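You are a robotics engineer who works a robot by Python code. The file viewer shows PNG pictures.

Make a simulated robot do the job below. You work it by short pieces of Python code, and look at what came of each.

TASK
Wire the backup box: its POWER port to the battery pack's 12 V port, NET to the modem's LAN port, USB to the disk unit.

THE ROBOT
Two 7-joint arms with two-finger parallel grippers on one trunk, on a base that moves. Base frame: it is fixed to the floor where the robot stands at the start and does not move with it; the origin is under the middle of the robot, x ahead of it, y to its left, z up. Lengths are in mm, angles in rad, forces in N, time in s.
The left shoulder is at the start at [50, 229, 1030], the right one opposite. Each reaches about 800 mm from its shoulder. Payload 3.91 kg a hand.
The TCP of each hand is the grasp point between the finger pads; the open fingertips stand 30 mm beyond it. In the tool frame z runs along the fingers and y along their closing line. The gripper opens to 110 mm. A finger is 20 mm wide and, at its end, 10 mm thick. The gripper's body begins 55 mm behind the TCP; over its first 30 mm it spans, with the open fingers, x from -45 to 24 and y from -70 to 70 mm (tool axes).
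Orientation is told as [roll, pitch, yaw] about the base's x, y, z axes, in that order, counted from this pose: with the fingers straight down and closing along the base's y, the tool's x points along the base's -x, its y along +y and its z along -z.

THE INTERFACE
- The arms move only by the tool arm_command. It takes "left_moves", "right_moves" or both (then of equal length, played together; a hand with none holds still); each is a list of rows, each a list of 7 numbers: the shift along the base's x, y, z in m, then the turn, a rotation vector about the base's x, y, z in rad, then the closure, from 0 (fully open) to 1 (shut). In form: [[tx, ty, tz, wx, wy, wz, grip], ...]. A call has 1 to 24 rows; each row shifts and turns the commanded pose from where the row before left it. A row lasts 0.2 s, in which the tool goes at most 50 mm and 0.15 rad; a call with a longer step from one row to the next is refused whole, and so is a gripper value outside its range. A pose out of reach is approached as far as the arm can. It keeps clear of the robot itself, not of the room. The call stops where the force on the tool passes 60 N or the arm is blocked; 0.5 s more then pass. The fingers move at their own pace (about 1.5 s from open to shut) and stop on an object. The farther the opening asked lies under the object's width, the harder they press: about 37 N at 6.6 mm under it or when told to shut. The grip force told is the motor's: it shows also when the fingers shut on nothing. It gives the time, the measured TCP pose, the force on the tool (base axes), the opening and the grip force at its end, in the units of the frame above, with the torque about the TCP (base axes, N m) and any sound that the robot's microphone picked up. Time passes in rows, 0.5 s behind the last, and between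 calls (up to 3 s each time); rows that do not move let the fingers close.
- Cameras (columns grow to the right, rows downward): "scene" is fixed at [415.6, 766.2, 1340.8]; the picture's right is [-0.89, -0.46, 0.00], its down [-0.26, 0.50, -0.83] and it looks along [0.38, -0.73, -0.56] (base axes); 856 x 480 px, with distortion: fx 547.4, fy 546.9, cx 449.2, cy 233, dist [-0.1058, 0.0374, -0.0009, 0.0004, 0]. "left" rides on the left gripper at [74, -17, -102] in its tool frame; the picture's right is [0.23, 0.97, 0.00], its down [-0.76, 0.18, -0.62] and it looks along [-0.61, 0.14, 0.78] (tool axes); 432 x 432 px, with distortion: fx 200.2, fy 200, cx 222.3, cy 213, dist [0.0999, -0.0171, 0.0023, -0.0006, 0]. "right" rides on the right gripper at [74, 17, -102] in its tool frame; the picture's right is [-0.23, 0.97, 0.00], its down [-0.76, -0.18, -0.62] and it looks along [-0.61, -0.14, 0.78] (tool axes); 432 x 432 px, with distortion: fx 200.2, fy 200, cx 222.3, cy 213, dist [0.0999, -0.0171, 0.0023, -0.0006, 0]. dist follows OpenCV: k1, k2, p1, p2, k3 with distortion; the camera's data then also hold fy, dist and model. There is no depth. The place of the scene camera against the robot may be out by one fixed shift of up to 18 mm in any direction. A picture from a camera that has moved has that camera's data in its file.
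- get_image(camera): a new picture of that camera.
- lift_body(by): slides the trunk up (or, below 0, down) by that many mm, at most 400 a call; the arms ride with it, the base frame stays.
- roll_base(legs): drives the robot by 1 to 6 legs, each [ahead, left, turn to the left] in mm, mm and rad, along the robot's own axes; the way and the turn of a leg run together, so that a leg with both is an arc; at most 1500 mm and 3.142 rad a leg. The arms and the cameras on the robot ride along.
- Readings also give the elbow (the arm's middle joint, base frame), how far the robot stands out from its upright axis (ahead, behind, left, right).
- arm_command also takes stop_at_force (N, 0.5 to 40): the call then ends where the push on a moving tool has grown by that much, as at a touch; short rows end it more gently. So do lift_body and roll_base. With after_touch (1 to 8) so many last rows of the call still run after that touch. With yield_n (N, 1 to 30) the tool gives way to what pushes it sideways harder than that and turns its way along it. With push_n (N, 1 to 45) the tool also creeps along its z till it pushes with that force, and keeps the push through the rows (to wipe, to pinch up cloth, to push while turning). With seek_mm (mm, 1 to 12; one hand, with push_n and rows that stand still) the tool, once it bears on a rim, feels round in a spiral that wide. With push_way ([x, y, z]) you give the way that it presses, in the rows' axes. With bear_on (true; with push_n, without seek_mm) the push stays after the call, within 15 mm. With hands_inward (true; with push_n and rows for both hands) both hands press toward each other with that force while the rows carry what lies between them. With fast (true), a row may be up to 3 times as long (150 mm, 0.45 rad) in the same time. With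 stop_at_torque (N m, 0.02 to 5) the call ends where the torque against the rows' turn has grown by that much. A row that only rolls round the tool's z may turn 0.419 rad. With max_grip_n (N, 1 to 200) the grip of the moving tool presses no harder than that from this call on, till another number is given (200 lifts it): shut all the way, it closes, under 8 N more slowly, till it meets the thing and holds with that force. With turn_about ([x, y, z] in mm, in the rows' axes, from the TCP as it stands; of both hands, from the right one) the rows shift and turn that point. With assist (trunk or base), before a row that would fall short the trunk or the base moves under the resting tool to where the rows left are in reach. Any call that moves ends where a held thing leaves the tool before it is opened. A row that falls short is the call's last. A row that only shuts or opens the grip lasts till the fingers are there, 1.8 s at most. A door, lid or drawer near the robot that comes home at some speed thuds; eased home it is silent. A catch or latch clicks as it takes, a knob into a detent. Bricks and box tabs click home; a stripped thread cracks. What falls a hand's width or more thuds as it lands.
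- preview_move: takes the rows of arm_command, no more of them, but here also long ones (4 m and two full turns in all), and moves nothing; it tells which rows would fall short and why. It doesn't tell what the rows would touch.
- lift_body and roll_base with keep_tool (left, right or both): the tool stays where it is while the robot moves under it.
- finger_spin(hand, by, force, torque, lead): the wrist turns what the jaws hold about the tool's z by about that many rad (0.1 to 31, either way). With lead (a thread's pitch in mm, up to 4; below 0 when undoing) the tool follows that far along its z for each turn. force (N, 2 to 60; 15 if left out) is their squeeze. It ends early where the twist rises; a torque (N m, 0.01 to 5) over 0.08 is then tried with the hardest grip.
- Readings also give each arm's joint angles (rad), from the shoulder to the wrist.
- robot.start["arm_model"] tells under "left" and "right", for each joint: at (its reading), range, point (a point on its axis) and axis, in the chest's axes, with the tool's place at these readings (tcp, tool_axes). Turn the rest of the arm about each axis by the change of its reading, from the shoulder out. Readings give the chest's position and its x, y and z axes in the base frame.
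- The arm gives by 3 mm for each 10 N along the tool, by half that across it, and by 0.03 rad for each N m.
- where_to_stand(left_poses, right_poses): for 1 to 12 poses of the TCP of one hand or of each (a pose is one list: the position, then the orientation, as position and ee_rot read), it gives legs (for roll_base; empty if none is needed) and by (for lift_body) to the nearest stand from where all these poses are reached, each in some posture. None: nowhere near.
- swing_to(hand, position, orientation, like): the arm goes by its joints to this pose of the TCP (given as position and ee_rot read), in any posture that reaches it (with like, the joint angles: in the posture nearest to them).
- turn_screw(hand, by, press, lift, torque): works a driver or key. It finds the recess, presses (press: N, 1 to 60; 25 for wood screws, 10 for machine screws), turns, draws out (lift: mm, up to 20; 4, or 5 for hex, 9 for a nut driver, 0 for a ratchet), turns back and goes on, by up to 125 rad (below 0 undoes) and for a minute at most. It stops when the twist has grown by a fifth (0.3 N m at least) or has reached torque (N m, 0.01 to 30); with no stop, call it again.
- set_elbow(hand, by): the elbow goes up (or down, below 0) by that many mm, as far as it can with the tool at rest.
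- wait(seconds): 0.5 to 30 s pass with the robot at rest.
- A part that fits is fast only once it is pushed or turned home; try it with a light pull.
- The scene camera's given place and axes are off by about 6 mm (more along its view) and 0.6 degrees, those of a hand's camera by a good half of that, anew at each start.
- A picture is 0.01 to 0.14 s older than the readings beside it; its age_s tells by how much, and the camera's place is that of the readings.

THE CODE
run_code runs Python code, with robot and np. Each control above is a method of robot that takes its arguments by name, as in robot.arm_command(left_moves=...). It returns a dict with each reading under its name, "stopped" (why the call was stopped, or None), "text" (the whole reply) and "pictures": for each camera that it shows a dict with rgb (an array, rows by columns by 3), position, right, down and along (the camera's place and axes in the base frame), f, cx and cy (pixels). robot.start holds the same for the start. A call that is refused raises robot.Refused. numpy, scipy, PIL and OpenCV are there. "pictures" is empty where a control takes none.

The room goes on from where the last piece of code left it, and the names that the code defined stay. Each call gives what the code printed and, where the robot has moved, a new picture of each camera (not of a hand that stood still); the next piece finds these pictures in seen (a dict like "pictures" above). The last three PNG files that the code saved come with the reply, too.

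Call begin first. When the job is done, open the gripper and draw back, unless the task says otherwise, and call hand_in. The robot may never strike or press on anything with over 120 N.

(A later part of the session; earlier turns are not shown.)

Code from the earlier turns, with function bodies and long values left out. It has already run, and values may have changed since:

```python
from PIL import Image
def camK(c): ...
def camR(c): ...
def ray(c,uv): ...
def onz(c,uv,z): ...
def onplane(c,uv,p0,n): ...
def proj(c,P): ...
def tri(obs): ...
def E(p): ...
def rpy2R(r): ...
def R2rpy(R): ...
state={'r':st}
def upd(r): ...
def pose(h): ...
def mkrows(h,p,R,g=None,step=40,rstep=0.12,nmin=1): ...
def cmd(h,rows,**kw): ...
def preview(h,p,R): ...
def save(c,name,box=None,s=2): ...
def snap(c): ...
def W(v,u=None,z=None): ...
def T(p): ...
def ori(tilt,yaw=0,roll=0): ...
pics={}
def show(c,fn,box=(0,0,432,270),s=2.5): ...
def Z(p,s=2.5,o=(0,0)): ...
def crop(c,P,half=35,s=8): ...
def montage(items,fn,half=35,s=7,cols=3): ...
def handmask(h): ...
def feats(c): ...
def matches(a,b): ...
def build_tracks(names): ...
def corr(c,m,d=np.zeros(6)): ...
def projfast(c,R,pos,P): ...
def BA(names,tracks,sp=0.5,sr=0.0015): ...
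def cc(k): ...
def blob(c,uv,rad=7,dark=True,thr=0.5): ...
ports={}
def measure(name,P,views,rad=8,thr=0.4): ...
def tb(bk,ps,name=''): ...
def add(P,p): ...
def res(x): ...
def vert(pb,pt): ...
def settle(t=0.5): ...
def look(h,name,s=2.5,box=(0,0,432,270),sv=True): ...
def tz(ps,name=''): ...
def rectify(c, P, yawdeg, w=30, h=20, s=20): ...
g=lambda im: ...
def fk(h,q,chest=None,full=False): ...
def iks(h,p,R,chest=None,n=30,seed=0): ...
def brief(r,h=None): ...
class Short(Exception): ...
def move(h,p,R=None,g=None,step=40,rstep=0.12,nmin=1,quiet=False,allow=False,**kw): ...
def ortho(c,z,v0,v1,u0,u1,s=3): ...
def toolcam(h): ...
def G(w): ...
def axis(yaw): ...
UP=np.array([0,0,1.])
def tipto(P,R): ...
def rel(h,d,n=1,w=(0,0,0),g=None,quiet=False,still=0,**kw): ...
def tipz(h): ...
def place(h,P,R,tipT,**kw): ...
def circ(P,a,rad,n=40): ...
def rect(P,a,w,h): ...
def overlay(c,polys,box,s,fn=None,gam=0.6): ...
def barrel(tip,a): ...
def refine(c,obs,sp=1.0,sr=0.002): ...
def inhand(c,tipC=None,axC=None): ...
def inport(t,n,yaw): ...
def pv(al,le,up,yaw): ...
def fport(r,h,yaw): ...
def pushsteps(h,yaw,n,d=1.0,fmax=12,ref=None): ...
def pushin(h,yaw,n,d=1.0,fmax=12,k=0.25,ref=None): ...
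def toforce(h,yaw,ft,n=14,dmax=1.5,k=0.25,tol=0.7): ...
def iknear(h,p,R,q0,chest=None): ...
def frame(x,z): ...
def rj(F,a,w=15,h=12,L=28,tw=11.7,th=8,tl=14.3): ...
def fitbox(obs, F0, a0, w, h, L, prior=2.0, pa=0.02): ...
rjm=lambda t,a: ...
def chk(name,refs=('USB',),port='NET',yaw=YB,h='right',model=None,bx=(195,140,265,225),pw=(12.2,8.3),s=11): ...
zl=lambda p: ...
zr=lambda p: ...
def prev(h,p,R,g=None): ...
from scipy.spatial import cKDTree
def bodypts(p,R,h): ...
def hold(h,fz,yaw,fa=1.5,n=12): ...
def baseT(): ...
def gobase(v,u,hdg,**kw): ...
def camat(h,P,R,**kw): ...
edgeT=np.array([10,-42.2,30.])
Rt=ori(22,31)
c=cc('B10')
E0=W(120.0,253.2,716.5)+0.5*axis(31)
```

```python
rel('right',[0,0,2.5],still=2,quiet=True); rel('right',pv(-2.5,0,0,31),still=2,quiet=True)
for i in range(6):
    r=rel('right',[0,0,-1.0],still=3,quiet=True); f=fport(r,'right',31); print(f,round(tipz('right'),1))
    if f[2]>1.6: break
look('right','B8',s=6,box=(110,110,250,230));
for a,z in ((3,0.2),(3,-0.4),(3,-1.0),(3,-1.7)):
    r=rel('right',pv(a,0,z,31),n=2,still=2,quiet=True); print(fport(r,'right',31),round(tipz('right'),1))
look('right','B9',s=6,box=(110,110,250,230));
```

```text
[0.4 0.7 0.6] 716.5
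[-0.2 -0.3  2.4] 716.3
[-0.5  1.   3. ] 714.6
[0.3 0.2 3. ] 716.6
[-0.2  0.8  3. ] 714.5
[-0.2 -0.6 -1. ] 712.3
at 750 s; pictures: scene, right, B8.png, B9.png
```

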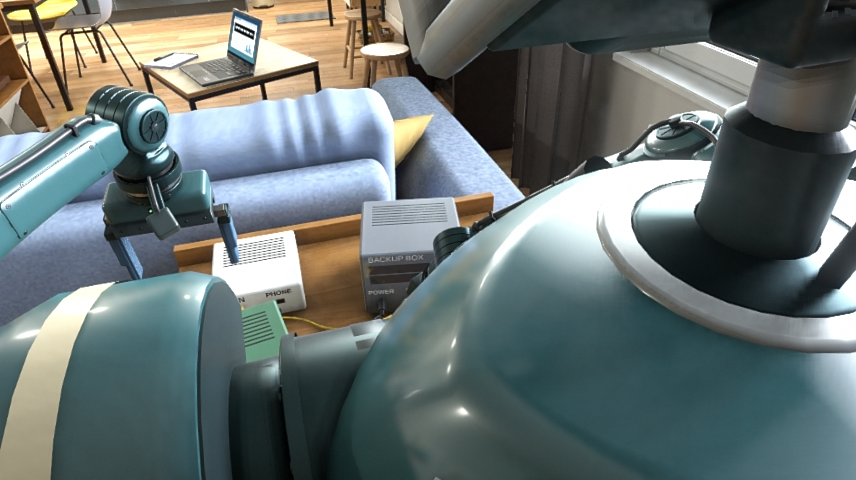

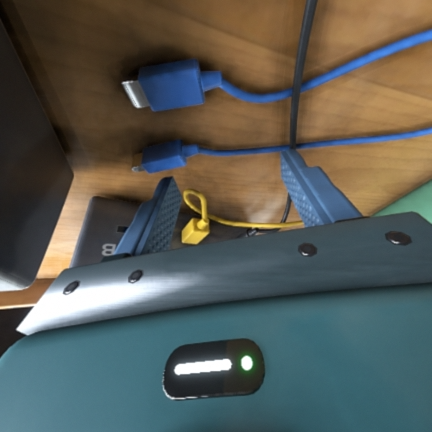

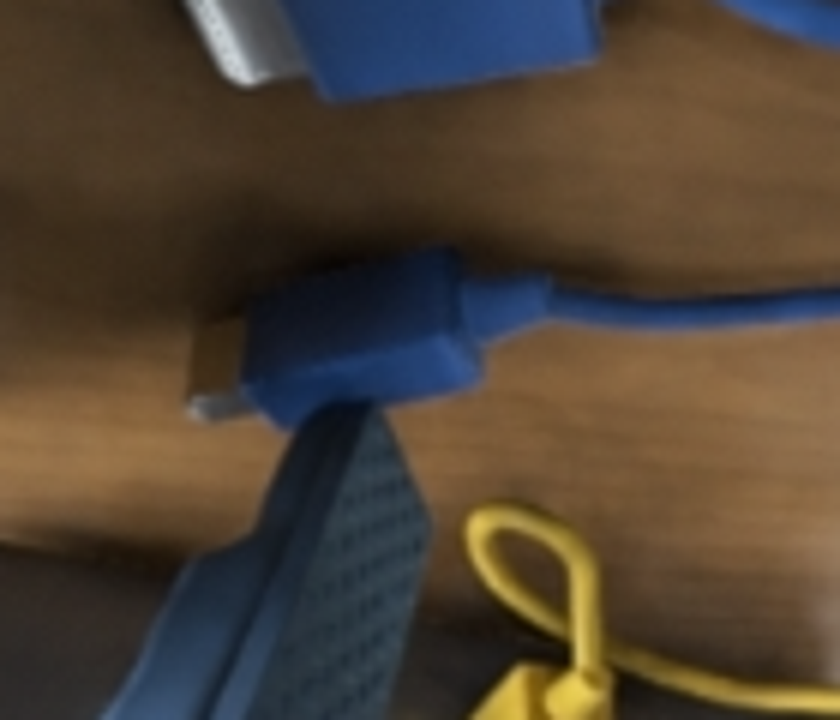

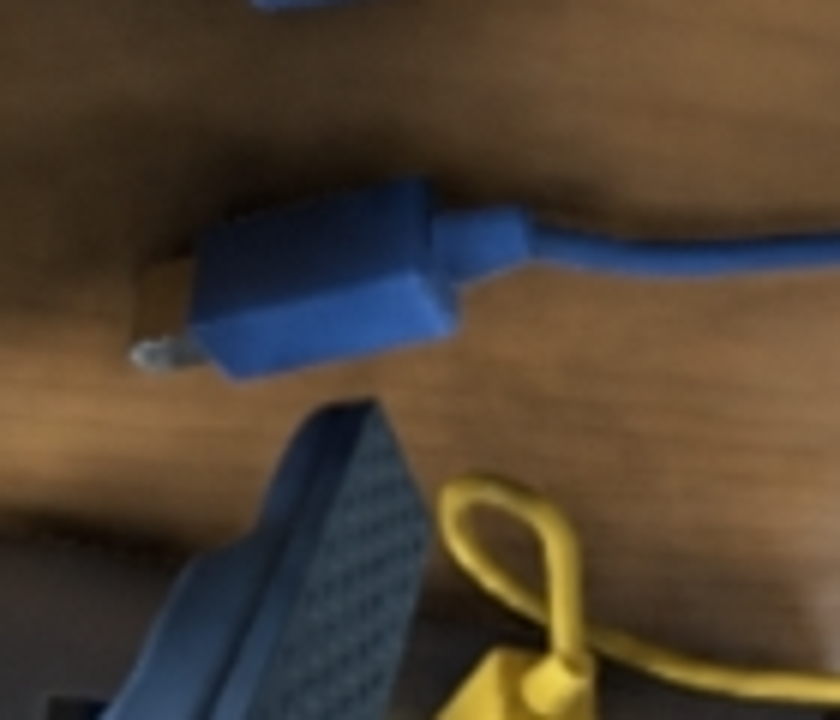

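```python
rel('right',pv(0,0,75,31),n=5)
Rp=ori(15,-63)
p=tipto(W(69,255,750),Rp)
print(prev('right',p,Rp))
move('right',W(60,275,830),ori(15,-20),g=G(30),step=30)
move('right',p,Rp,step=20)
look('right','B11',sv=False); c=cc('B11')
Image.fromarray(ortho(c,707.3,35,105,220,290,12)).save('o1.png')
print(state['r']['right_joint angles'])
```

```text
right t 751.2 vuz [106.8 294.  818.5] roll/tilt/yaw [-0.3 22.1 30.8] F [ 0.1  0.1 -0.1] T [-0.01 -0.    0.02] w 74.4 ff 0.1 stop None
every row is in reach
right t 753.3 vuz [ 58.6 273.2 830.3] roll/tilt/yaw [ -0.1  15.  -20.1] F [-0.7 -0.4 -0.2] T [-0.01 -0.02  0.  ] w 30.4 ff 0.1 stop None
right t 755.0 vuz [ 66.  264.7 779.6] roll/tilt/yaw [ -0.1  15.  -63.1] F [ 0.4 -0.4  0.3] T [-0.01  0.01  0.05] w 30.4 ff 0.1 stop None
[1.393, 0.119, -1.927, 1.323, 1.293, -1.358, 2.416]
at 756 s; pictures: scene, right, o1.png
```

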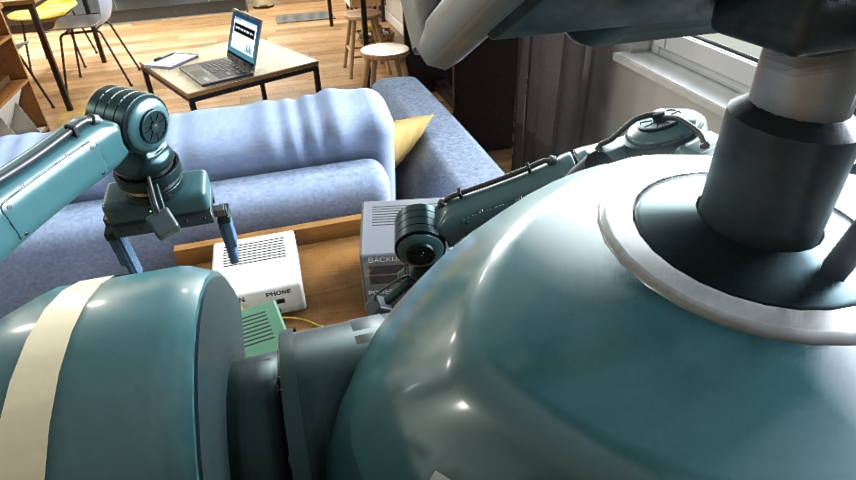

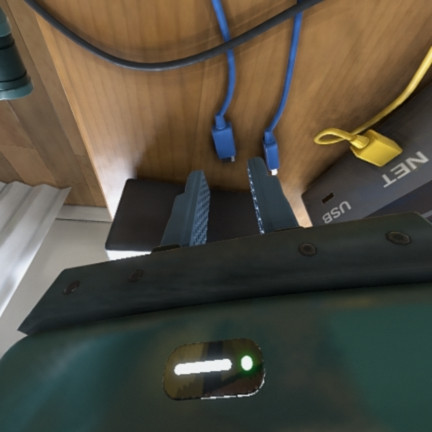

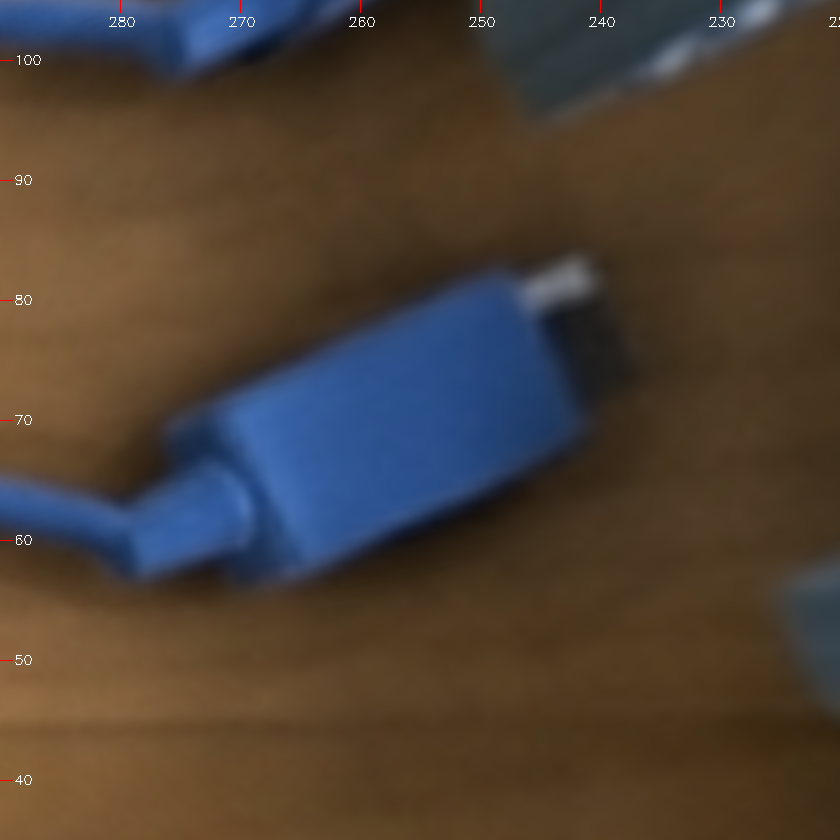

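```python
yb2=-63.9; Rp=ori(15,yb2)
F2=W(76,244.5,702.8); Pf=F2-13.5*axis(yb2)
move('right',tipto(np.r_[Pf[:2],720],Rp),Rp,g=G(27),step=10)
look('right','B12',s=6,box=(160,100,300,220))
r=move('right',tipto(np.r_[Pf[:2],708],Rp),Rp,step=4,stop_at_force=2.5)
if not r['stopped']: r=rel('right',[0,0,-7],n=7,stop_at_force=2)
print(tipz('right'))
rel('right',[0,0,0.8],still=2); print(tipz('right'))
look('right','B13',s=6,box=(160,100,300,220));
```

```text
right t 756.7 vuz [ 67.1 263.7 748.7] roll/tilt/yaw [ -0.2  15.  -63.9] F [-0.6  0.1  0. ] T [0. 0. 0.] w 27.5 ff 0.0 stop None
right t 758.2 vuz [ 66.6 262.5 736.5] roll/tilt/yaw [ -0.2  15.  -63.9] F [-0.   0.6 -0.6] T [ 0.03  0.01 -0.02] w 27.5 ff 0.0 stop None
right t 760.1 vuz [ 67.7 262.1 731.2] roll/tilt/yaw [ -0.1  15.  -63.9] F [ 0.1 -0.7  0.4] T [-0.01  0.02 -0.02] w 27.4 ff 0.0 stop stopped in row 7 (right hand): the force on the tool changed by as much as was asked; the commanded pose now lies on the row's line, as far along as the tool got
   !! stopped in row 7 (right hand): the force on the tool changed by as much as was asked; the commanded pose now lies on the row's line, as far along as the tool got
699.6356174033205
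right t 760.8 vuz [ 65.8 263.  733.1] roll/tilt/yaw [ -0.2  15.  -63.9] F [0.4 0.4 0. ] T [0.01 0.   0.  ] w 27.5 ff 0.1 stop None
701.5356898631729
at 761 s; pictures: scene, right, B12.png, B13.png
```

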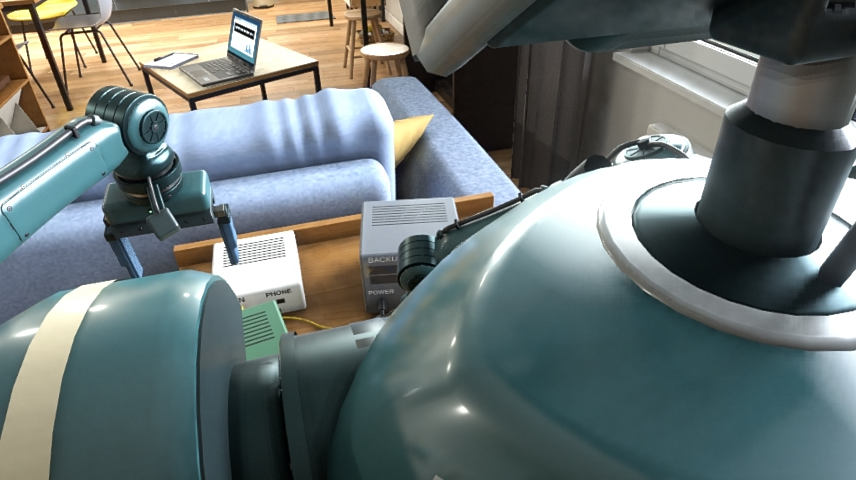

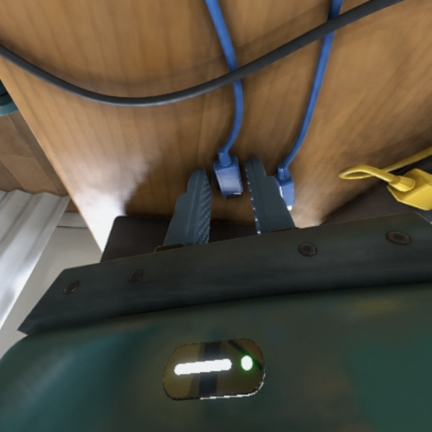

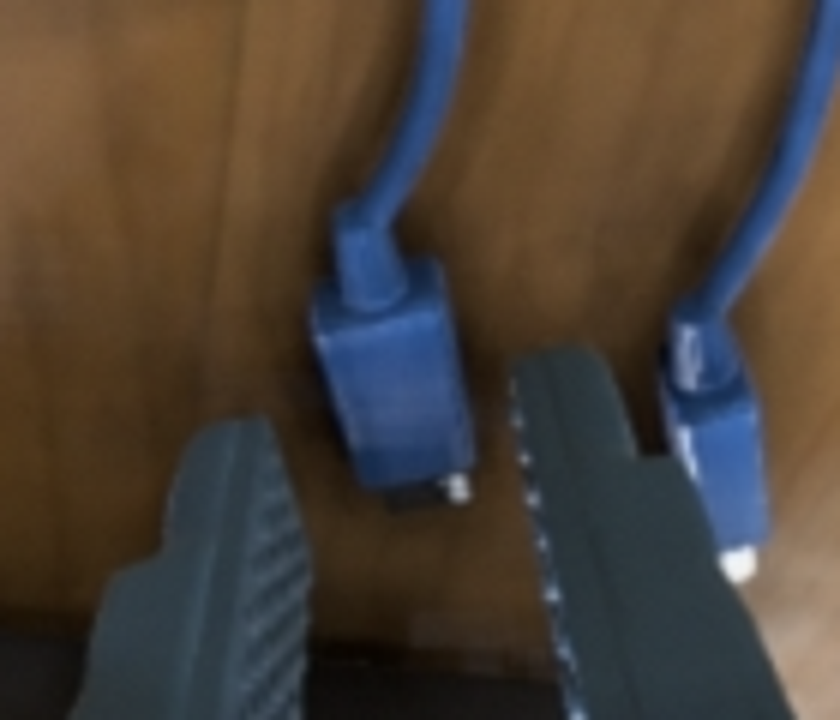

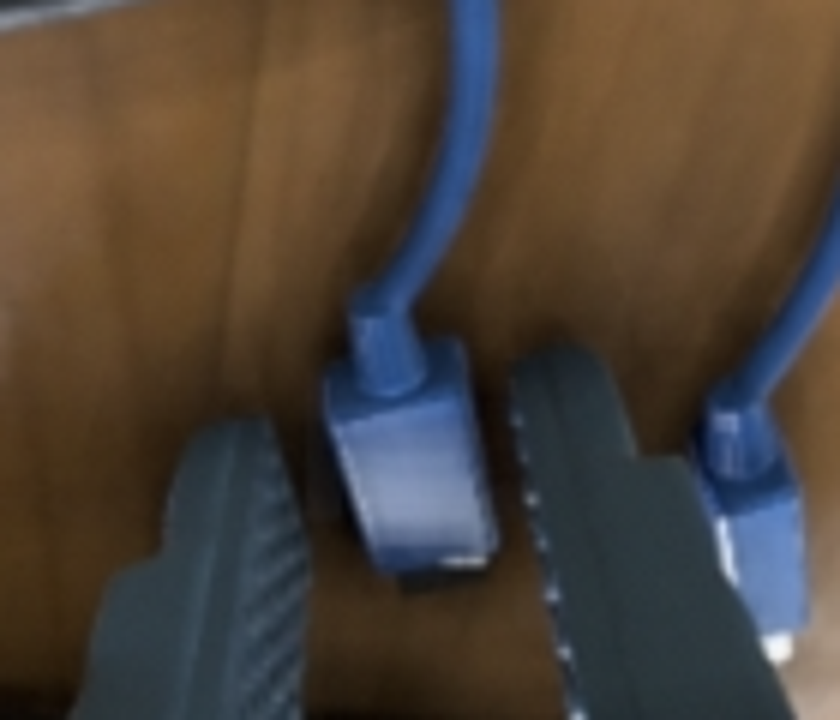

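```python
rel('right',[0,0,-0.4],still=1,quiet=True)
rel('right',[0,0,0],n=3,g=G(18.5)); rel('right',[0,0,0],n=5,g=1.0)
look('right','B14',s=6,box=(160,100,300,220));
rel('right',pv(0,0,28,0),n=6)
look('right','B15',s=6,box=(160,100,300,220));
```

```text
right t 762.8 vuz [ 66.  262.7 731.1] roll/tilt/yaw [ -0.1  15.  -63.9] F [ 1.2  0.6 -0.1] T [-0.02 -0.05 -0.02] w 18.3 ff 0.0 stop None
right t 764.2 vuz [ 66.1 262.7 731.3] roll/tilt/yaw [ -0.1  15.  -63.9] F [-0.1  0.1  0. ] T [ 0.02 -0.01 -0.01] w 14.7 ff 36.9 stop None
right t 766.2 vuz [ 66.5 262.5 760.5] roll/tilt/yaw [ -0.1  15.  -63.9] F [0.7 0.3 0.3] T [0.   0.   0.01] w 14.7 ff 36.8 stop None
at 767 s; pictures: scene, right, B14.png, B15.png
```

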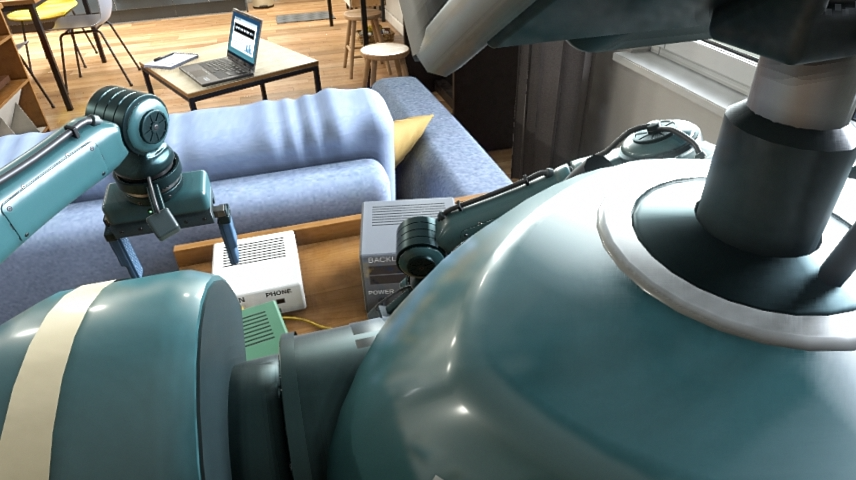

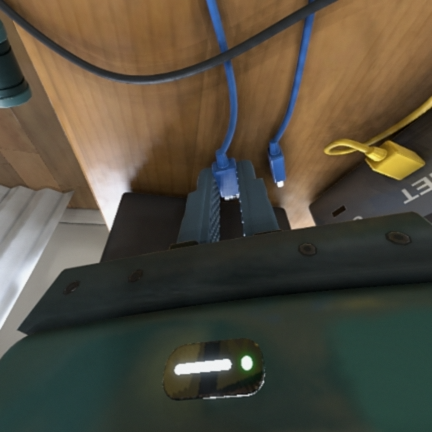

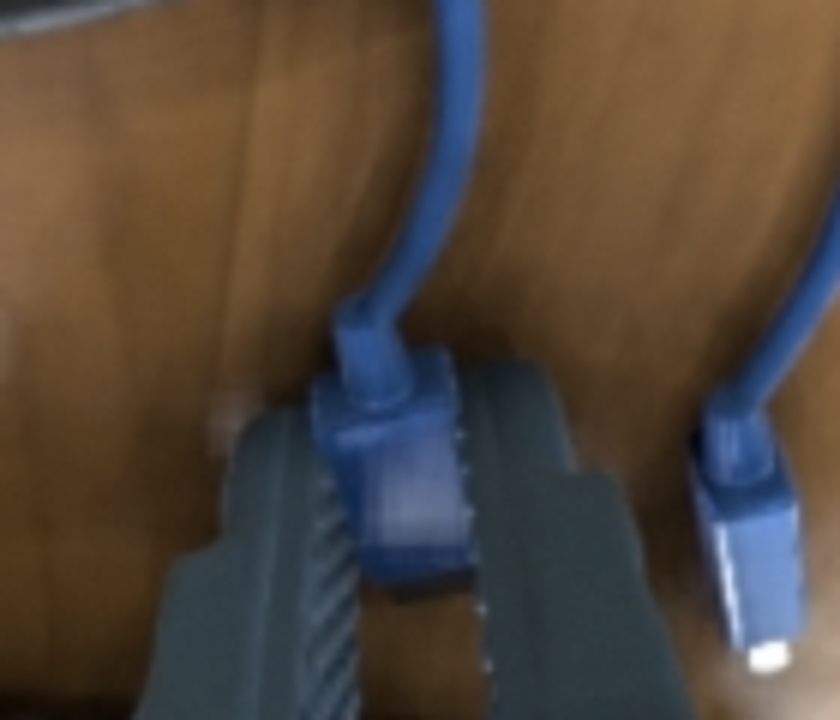

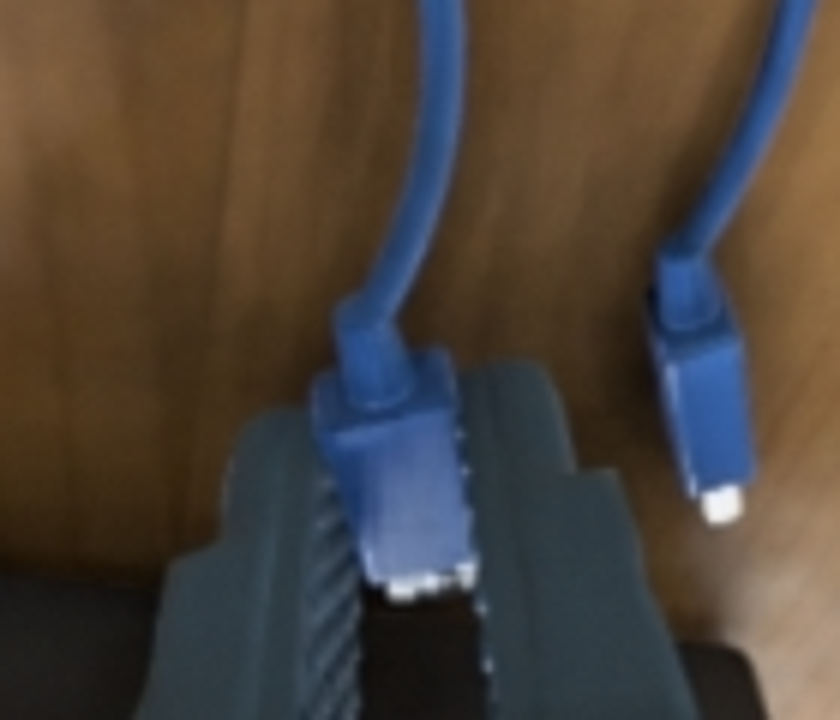

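```python
usb=lambda F,a: rj(F,a,w=15.7,h=9.3,L=26,tw=12,th=4.4,tl=10)
c14=cc('B14'); a0=axis(yb2)
overlay(c14,usb(F2,a0),(205,145,255,210),14,'o1.png');
c13=cc('B13'); overlay(c13,usb(F2,a0),(205,145,255,210),14,'o2.png');
c=cc('B10'); uv=proj(c,F2)[0].astype(int); overlay(c,usb(F2,a0),(uv[0]-25,uv[1]-30,uv[0]+55,uv[1]+25),12,'o3.png');
```

```text
at 767 s; pictures: o1.png, o2.png, o3.png
```

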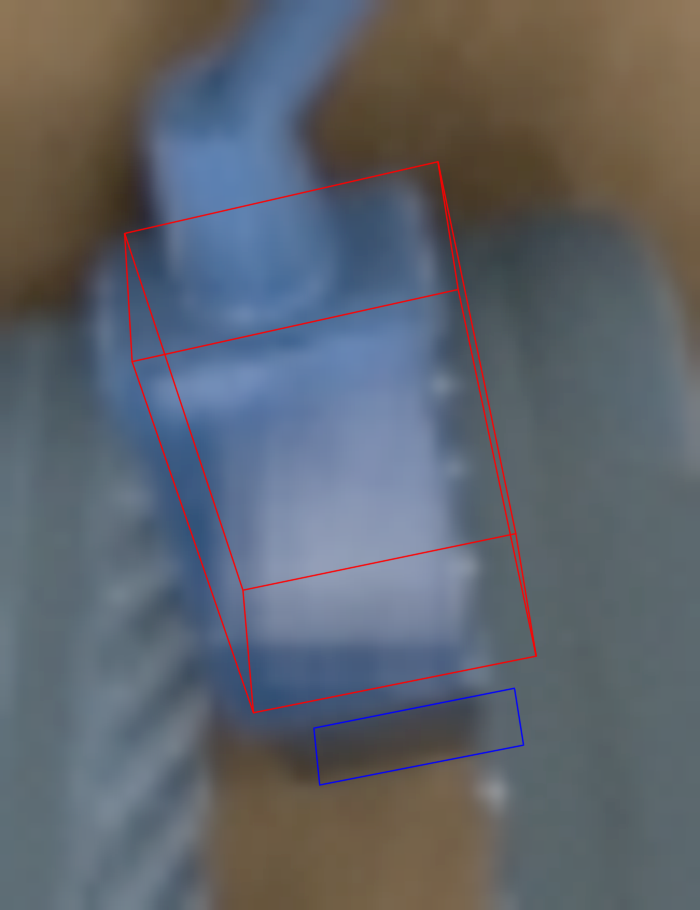

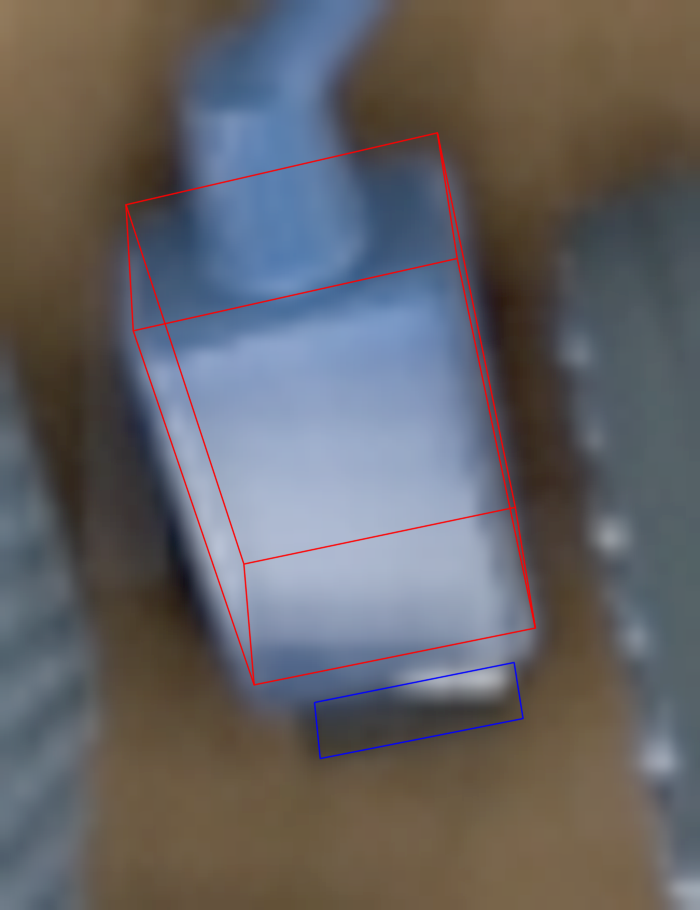

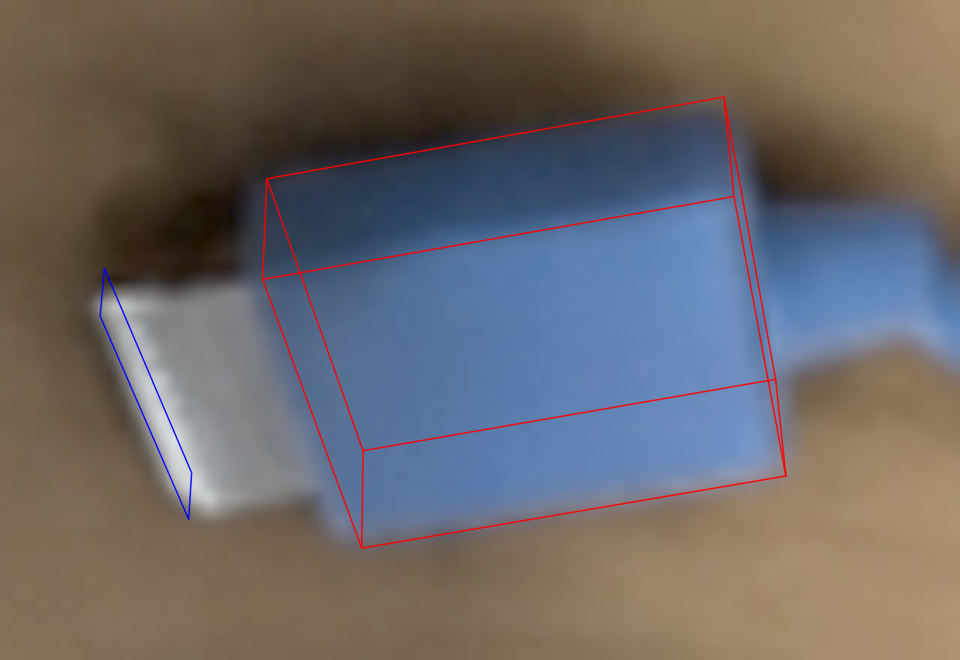

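```python
TL=9.0
usbm=lambda t,a: rj(t-TL*a,a,w=15.7,h=9.0,L=26.5,tw=12,th=4.4,tl=TL)
F=F2+0.9*a0-1.9*axis(yb2+90)-0.2*UP; t=F+TL*a0
tipC=camR(c14).T@(t-c14['position']); axC=camR(c14).T@a0
p,R=pics['B14']['tcp']; tipT=R.T@(t-p); print(tipC,axC,tipT)
YD=-0.5; Rd=ori(15,YD)
place('right',W(10,245,740),ori(15,-60),tipT,step=20,stop_at_force=5)
place('right',W(-35,200,740),ori(15,-40),tipT,step=20,stop_at_force=5)
look('right','B16',s=2.2,box=(0,0,432,300)); c=cc('B16'); overlay(c,usbm(*inhand(c,tipC,axC)),(205,145,255,210),14,'o1.png');
```

```text
[  7.915 -12.855 163.769] [0.222 0.57  0.791] [-22.142  -0.974  35.622]
right t 770.1 vuz [ -5.7 271.4 769.5] roll/tilt/yaw [  0.1  15.2 -60.4] F [-0.5  0.4 -0.3] T [-0.05 -0.01  0.04] w 14.7 ff 36.7 stop None
right t 773.4 vuz [-56.9 221.7 768.4] roll/tilt/yaw [  0.1  15.  -39.6] F [-0.3  0.3 -0.1] T [-0.01 -0.03 -0.01] w 14.7 ff 36.8 stop None
at 774 s; pictures: scene, right, B16.png, o1.png
```

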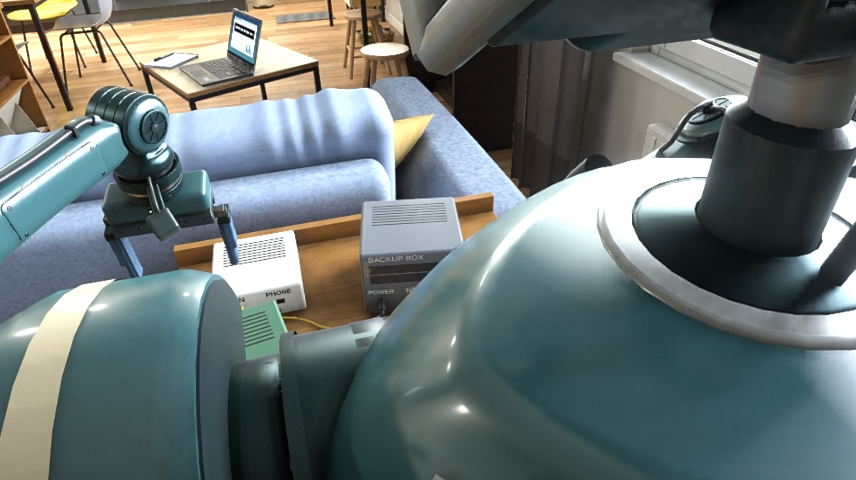

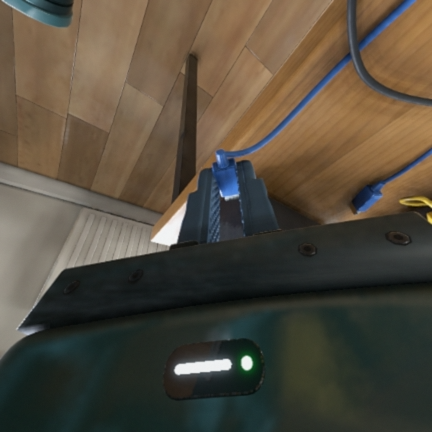

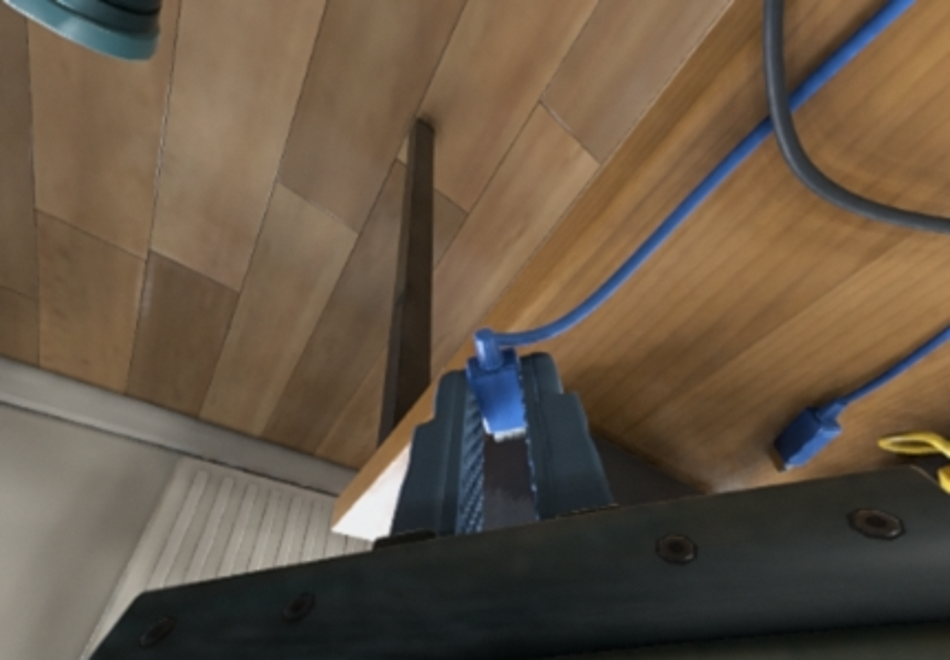

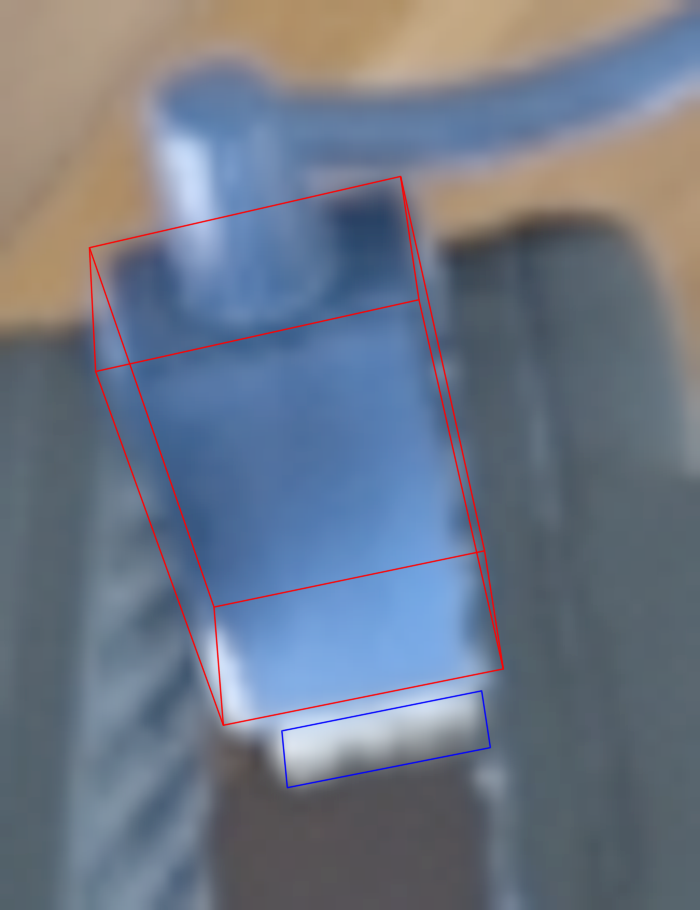

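```python
place('right',W(-42,160,738),ori(15,-12),tipT,step=20,stop_at_force=5)
place('right',W(-38,140.6,722),Rd,tipT,step=15,stop_at_force=5)
look('right','D1',s=5,box=(130,120,330,260)); c=cc('D1')
overlay(c,usbm(*inhand(c,tipC,axC))+[(rect(ports['DISK'],axis(YD),12.5,4.8),(0,255,0))],(195,150,275,240),10,'o1.png');
```

```text
right t 776.7 vuz [-74.2 165.6 764.7] roll/tilt/yaw [  0.2  15.  -12.2] F [ 0.7  0.1 -0.1] T [-0.01  0.01  0.01] w 14.7 ff 36.5 stop None
right t 778.3 vuz [-66.5 142.4 750.6] roll/tilt/yaw [-0.1 15.  -0.1] F [-0.4 -0.1 -0.9] T [-0.01  0.04 -0.01] w 14.7 ff 37.8 stop None
at 779 s; pictures: scene, right, D1.png, o1.png
```

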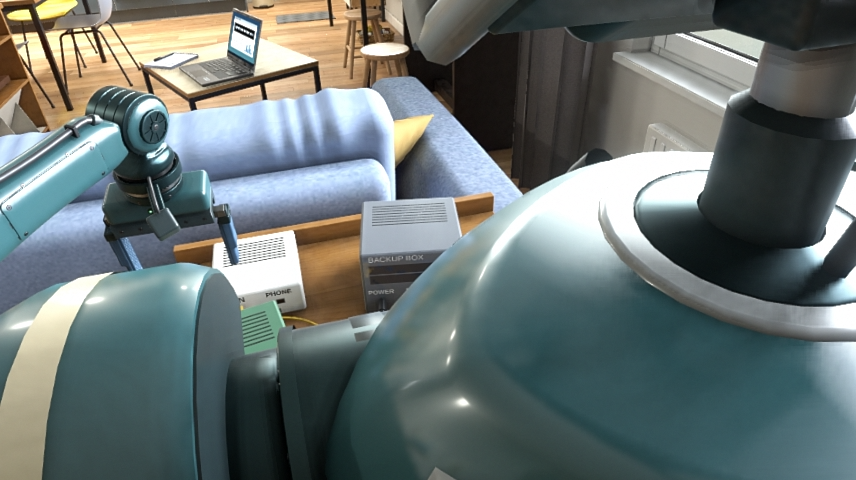

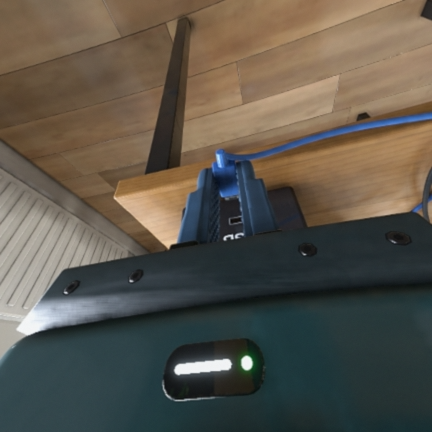

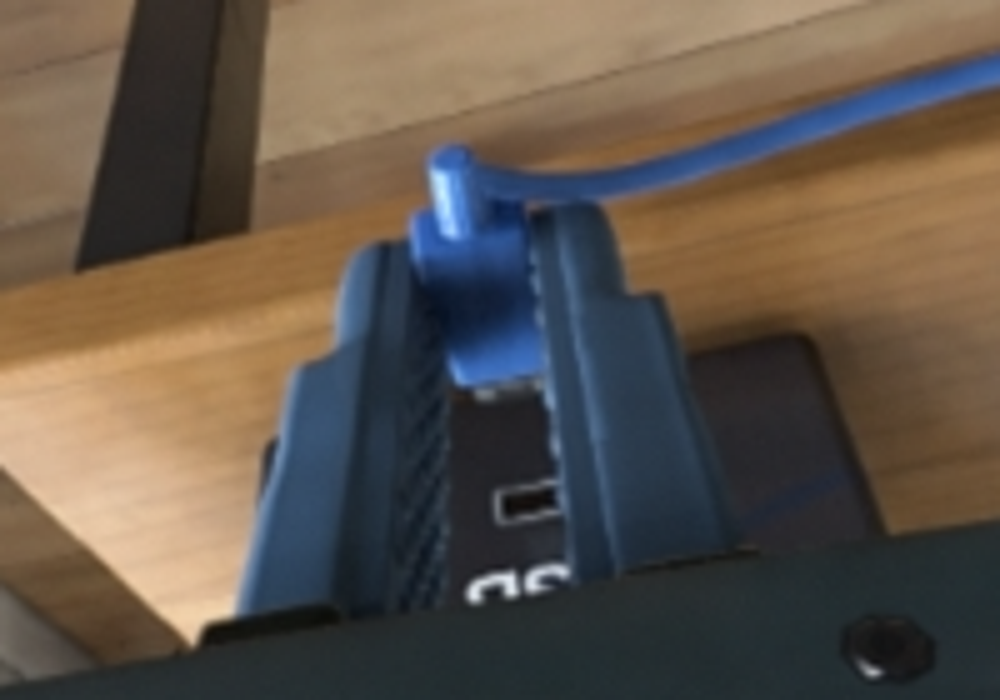

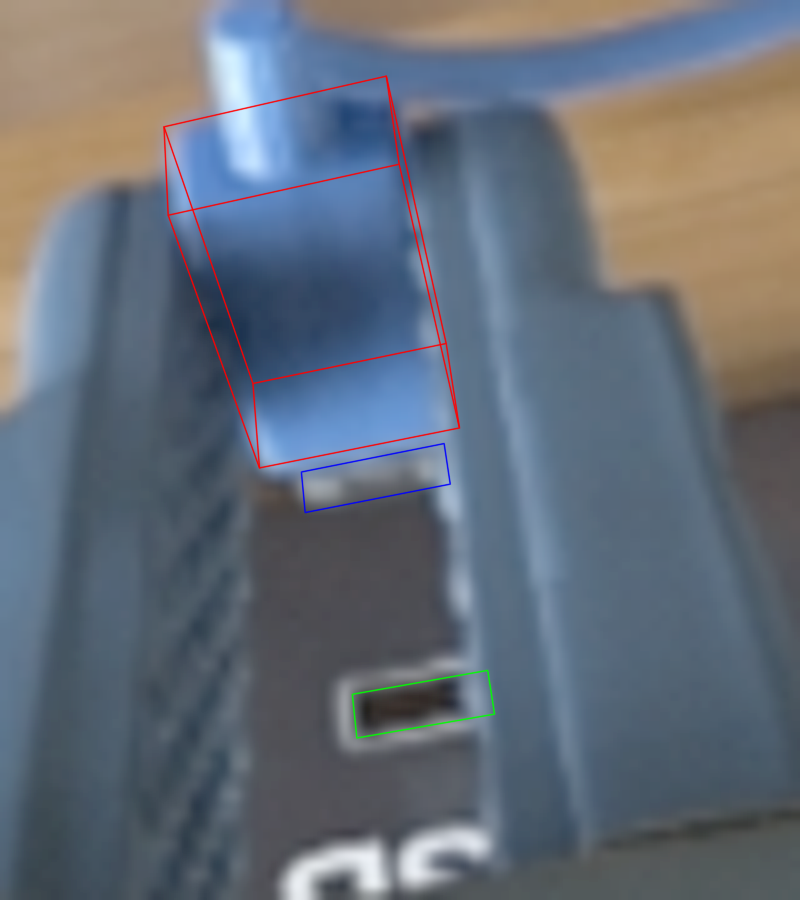

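```python
pr=ports['DISK']+10*axis(YD)-Rd@tipT; kd=cKDTree(bodypts(pr,Rd,'right'))
for (v,u) in ((105,140),(120,140),(130,140)):
    for t,y in ((20,-50),(25,-60),(20,-70),(15,-45)):
        R=ori(t,y); p=tipto(W(v,u,780),R); B=bodypts(p,R,'left'); Bt=np.array([T(b) for b in B])
        ov=Bt[Bt[:,0]>172+0.199*(Bt[:,1]-200)]
        print(v,u,t,y,'clear',round(kd.query(B)[0].min()),'low',np.round(ov[:,2].min()) if len(ov) else None,prev('left',p,R)[:80].replace('\n',' '))
```

```text
105 140 20 -50 clear 7 low 875.0 every row is in reach
105 140 25 -60 clear 24 low 876.0 every row is in reach
105 140 20 -70 clear 31 low 869.0 every row is in reach
105 140 15 -45 clear 7 low 874.0 every row is in reach
120 140 20 -50 clear 18 low 869.0 every row is in reach
120 140 25 -60 clear 38 low 868.0 every row is in reach
120 140 20 -70 clear 46 low 858.0 every row is in reach
120 140 15 -45 clear 20 low 869.0 every row is in reach
130 140 20 -50 clear 27 low 865.0 every row is in reach
130 140 25 -60 clear 45 low 859.0 every row is in reach
130 140 20 -70 clear 55 low 852.0 every row is in reach
130 140 15 -45 clear 29 low 866.0 every row is in reach
at 779 s; pictures: scene
```

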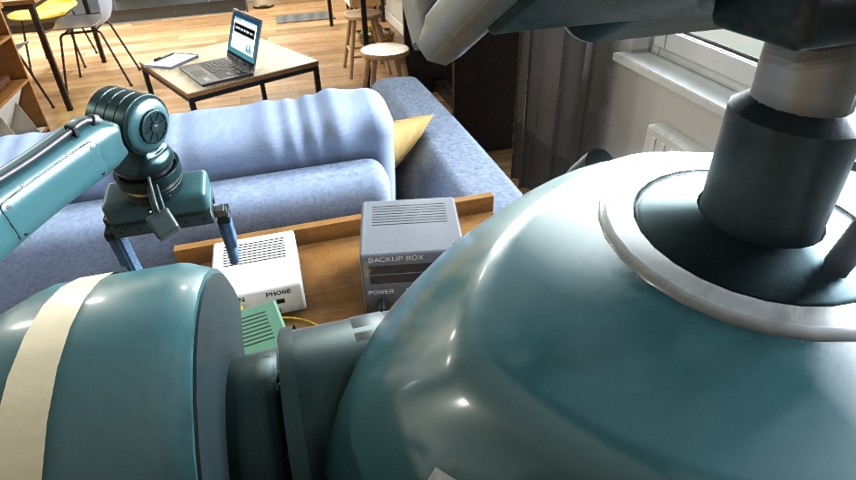

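```python
Rh=ori(22,-68)
move('left',W(115,330,900),ori(20,-50),g=1.0,step=30)
move('left',tipto(W(118,140,815),Rh),Rh,g=1.0,step=20,stop_at_force=6)
look('left','L1',s=2.2,box=(0,0,432,432)); print(state['r']['left_joint angles'],T(np.array(state['r']['left_elbow'])))
```

```text
left t 781.3 vuz [114.3 332.5 899.5] roll/tilt/yaw [  0.1  19.7 -49.9] F [ 0.6 -0.5  1.3] T [0.01 0.   0.  ] w 0.1 ff 25.2 stop None
left t 789.2 vuz [114.1 148.  844. ] roll/tilt/yaw [ -0.2  21.9 -67.8] F [-0.1  0.4 -0.5] T [ 0.01 -0.01 -0.03] w 0.1 ff 26.1 stop None
[1.196, -0.148, -1.37, 0.922, 1.185, -1.164, -0.161] [ -77.994  462.66  1036.4  ]
at 790 s; pictures: scene, left, L1.png
```

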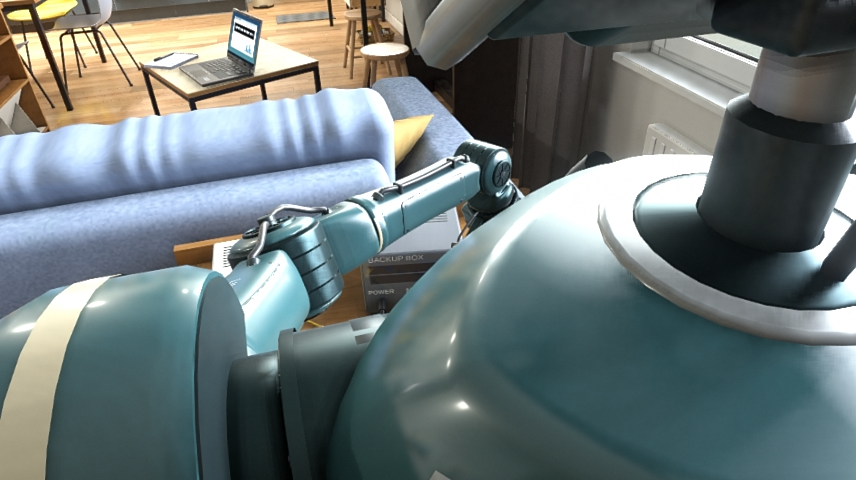

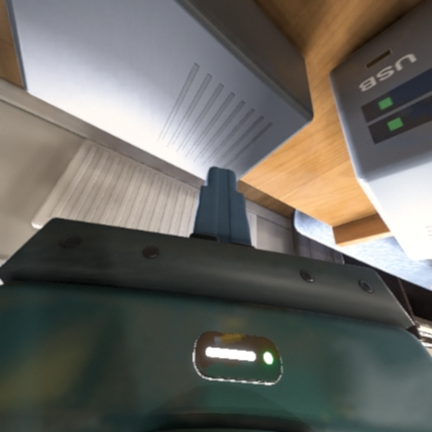

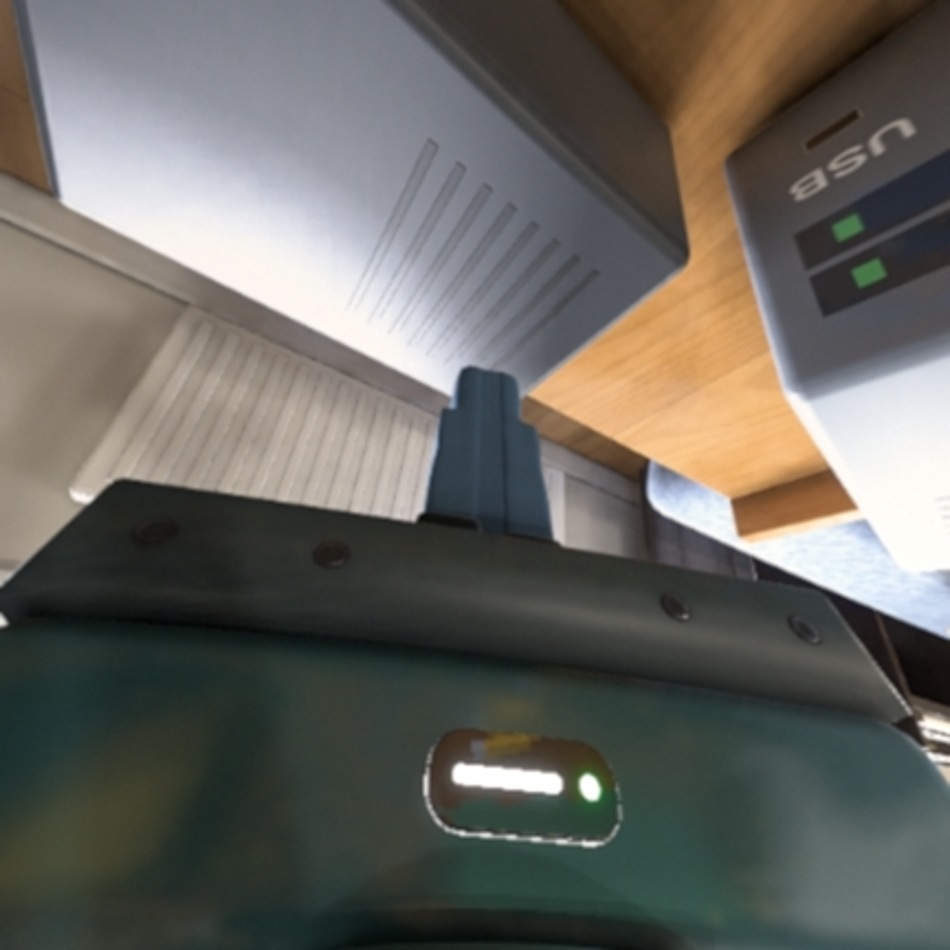

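```python
move('left',tipto(W(118,138,788),Rh),Rh,step=10,stop_at_force=4)
r=rel('left',[0,0,-14],n=14,stop_at_force=2); print(tipz('left'))
place('right',ports['DISK']-9*axis(YD),Rd,tipT,step=6)
chk('c1',refs=(),port='DISK',yaw=YD,h='right',model=usbm,bx=(200,160,260,225),pw=(12.5,4.8),s=14);
```

```text
left t 791.2 vuz [113.3 147.8 814.5] roll/tilt/yaw [  0.2  22.3 -68.3] F [-0.8 -0.4  0.3] T [-0.01  0.03  0.  ] w 0.1 ff 25.5 stop None
left t 792.5 vuz [114.2 149.4 814.8] roll/tilt/yaw [  0.2  22.3 -68.3] F [-0.1 -0.6  0.7] T [ 0.02 -0.01  0.01] w 0.1 ff 26.0 stop stopped in row 4 (left hand): the force on the tool changed by as much as was asked; the commanded pose now lies on the row's line, as far along as the tool got
   !! stopped in row 4 (left hand): the force on the tool changed by as much as was asked; the commanded pose now lies on the row's line, as far along as the tool got
783.2488281800223
right t 793.3 vuz [-49.3 142.9 756.9] roll/tilt/yaw [-0.2 15.2 -0.2] F [ 0.4 -0.1 -0.5] T [-0.06  0.01 -0.03] w 14.7 ff 36.7 stop None
c1 resid [] tip rel [-8.948  0.014  0.597] unrefined [-8.948  0.014  0.597] axis deg [ 0.4 -0. ]
at 794 s; pictures: scene, right, left, c1.png
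```

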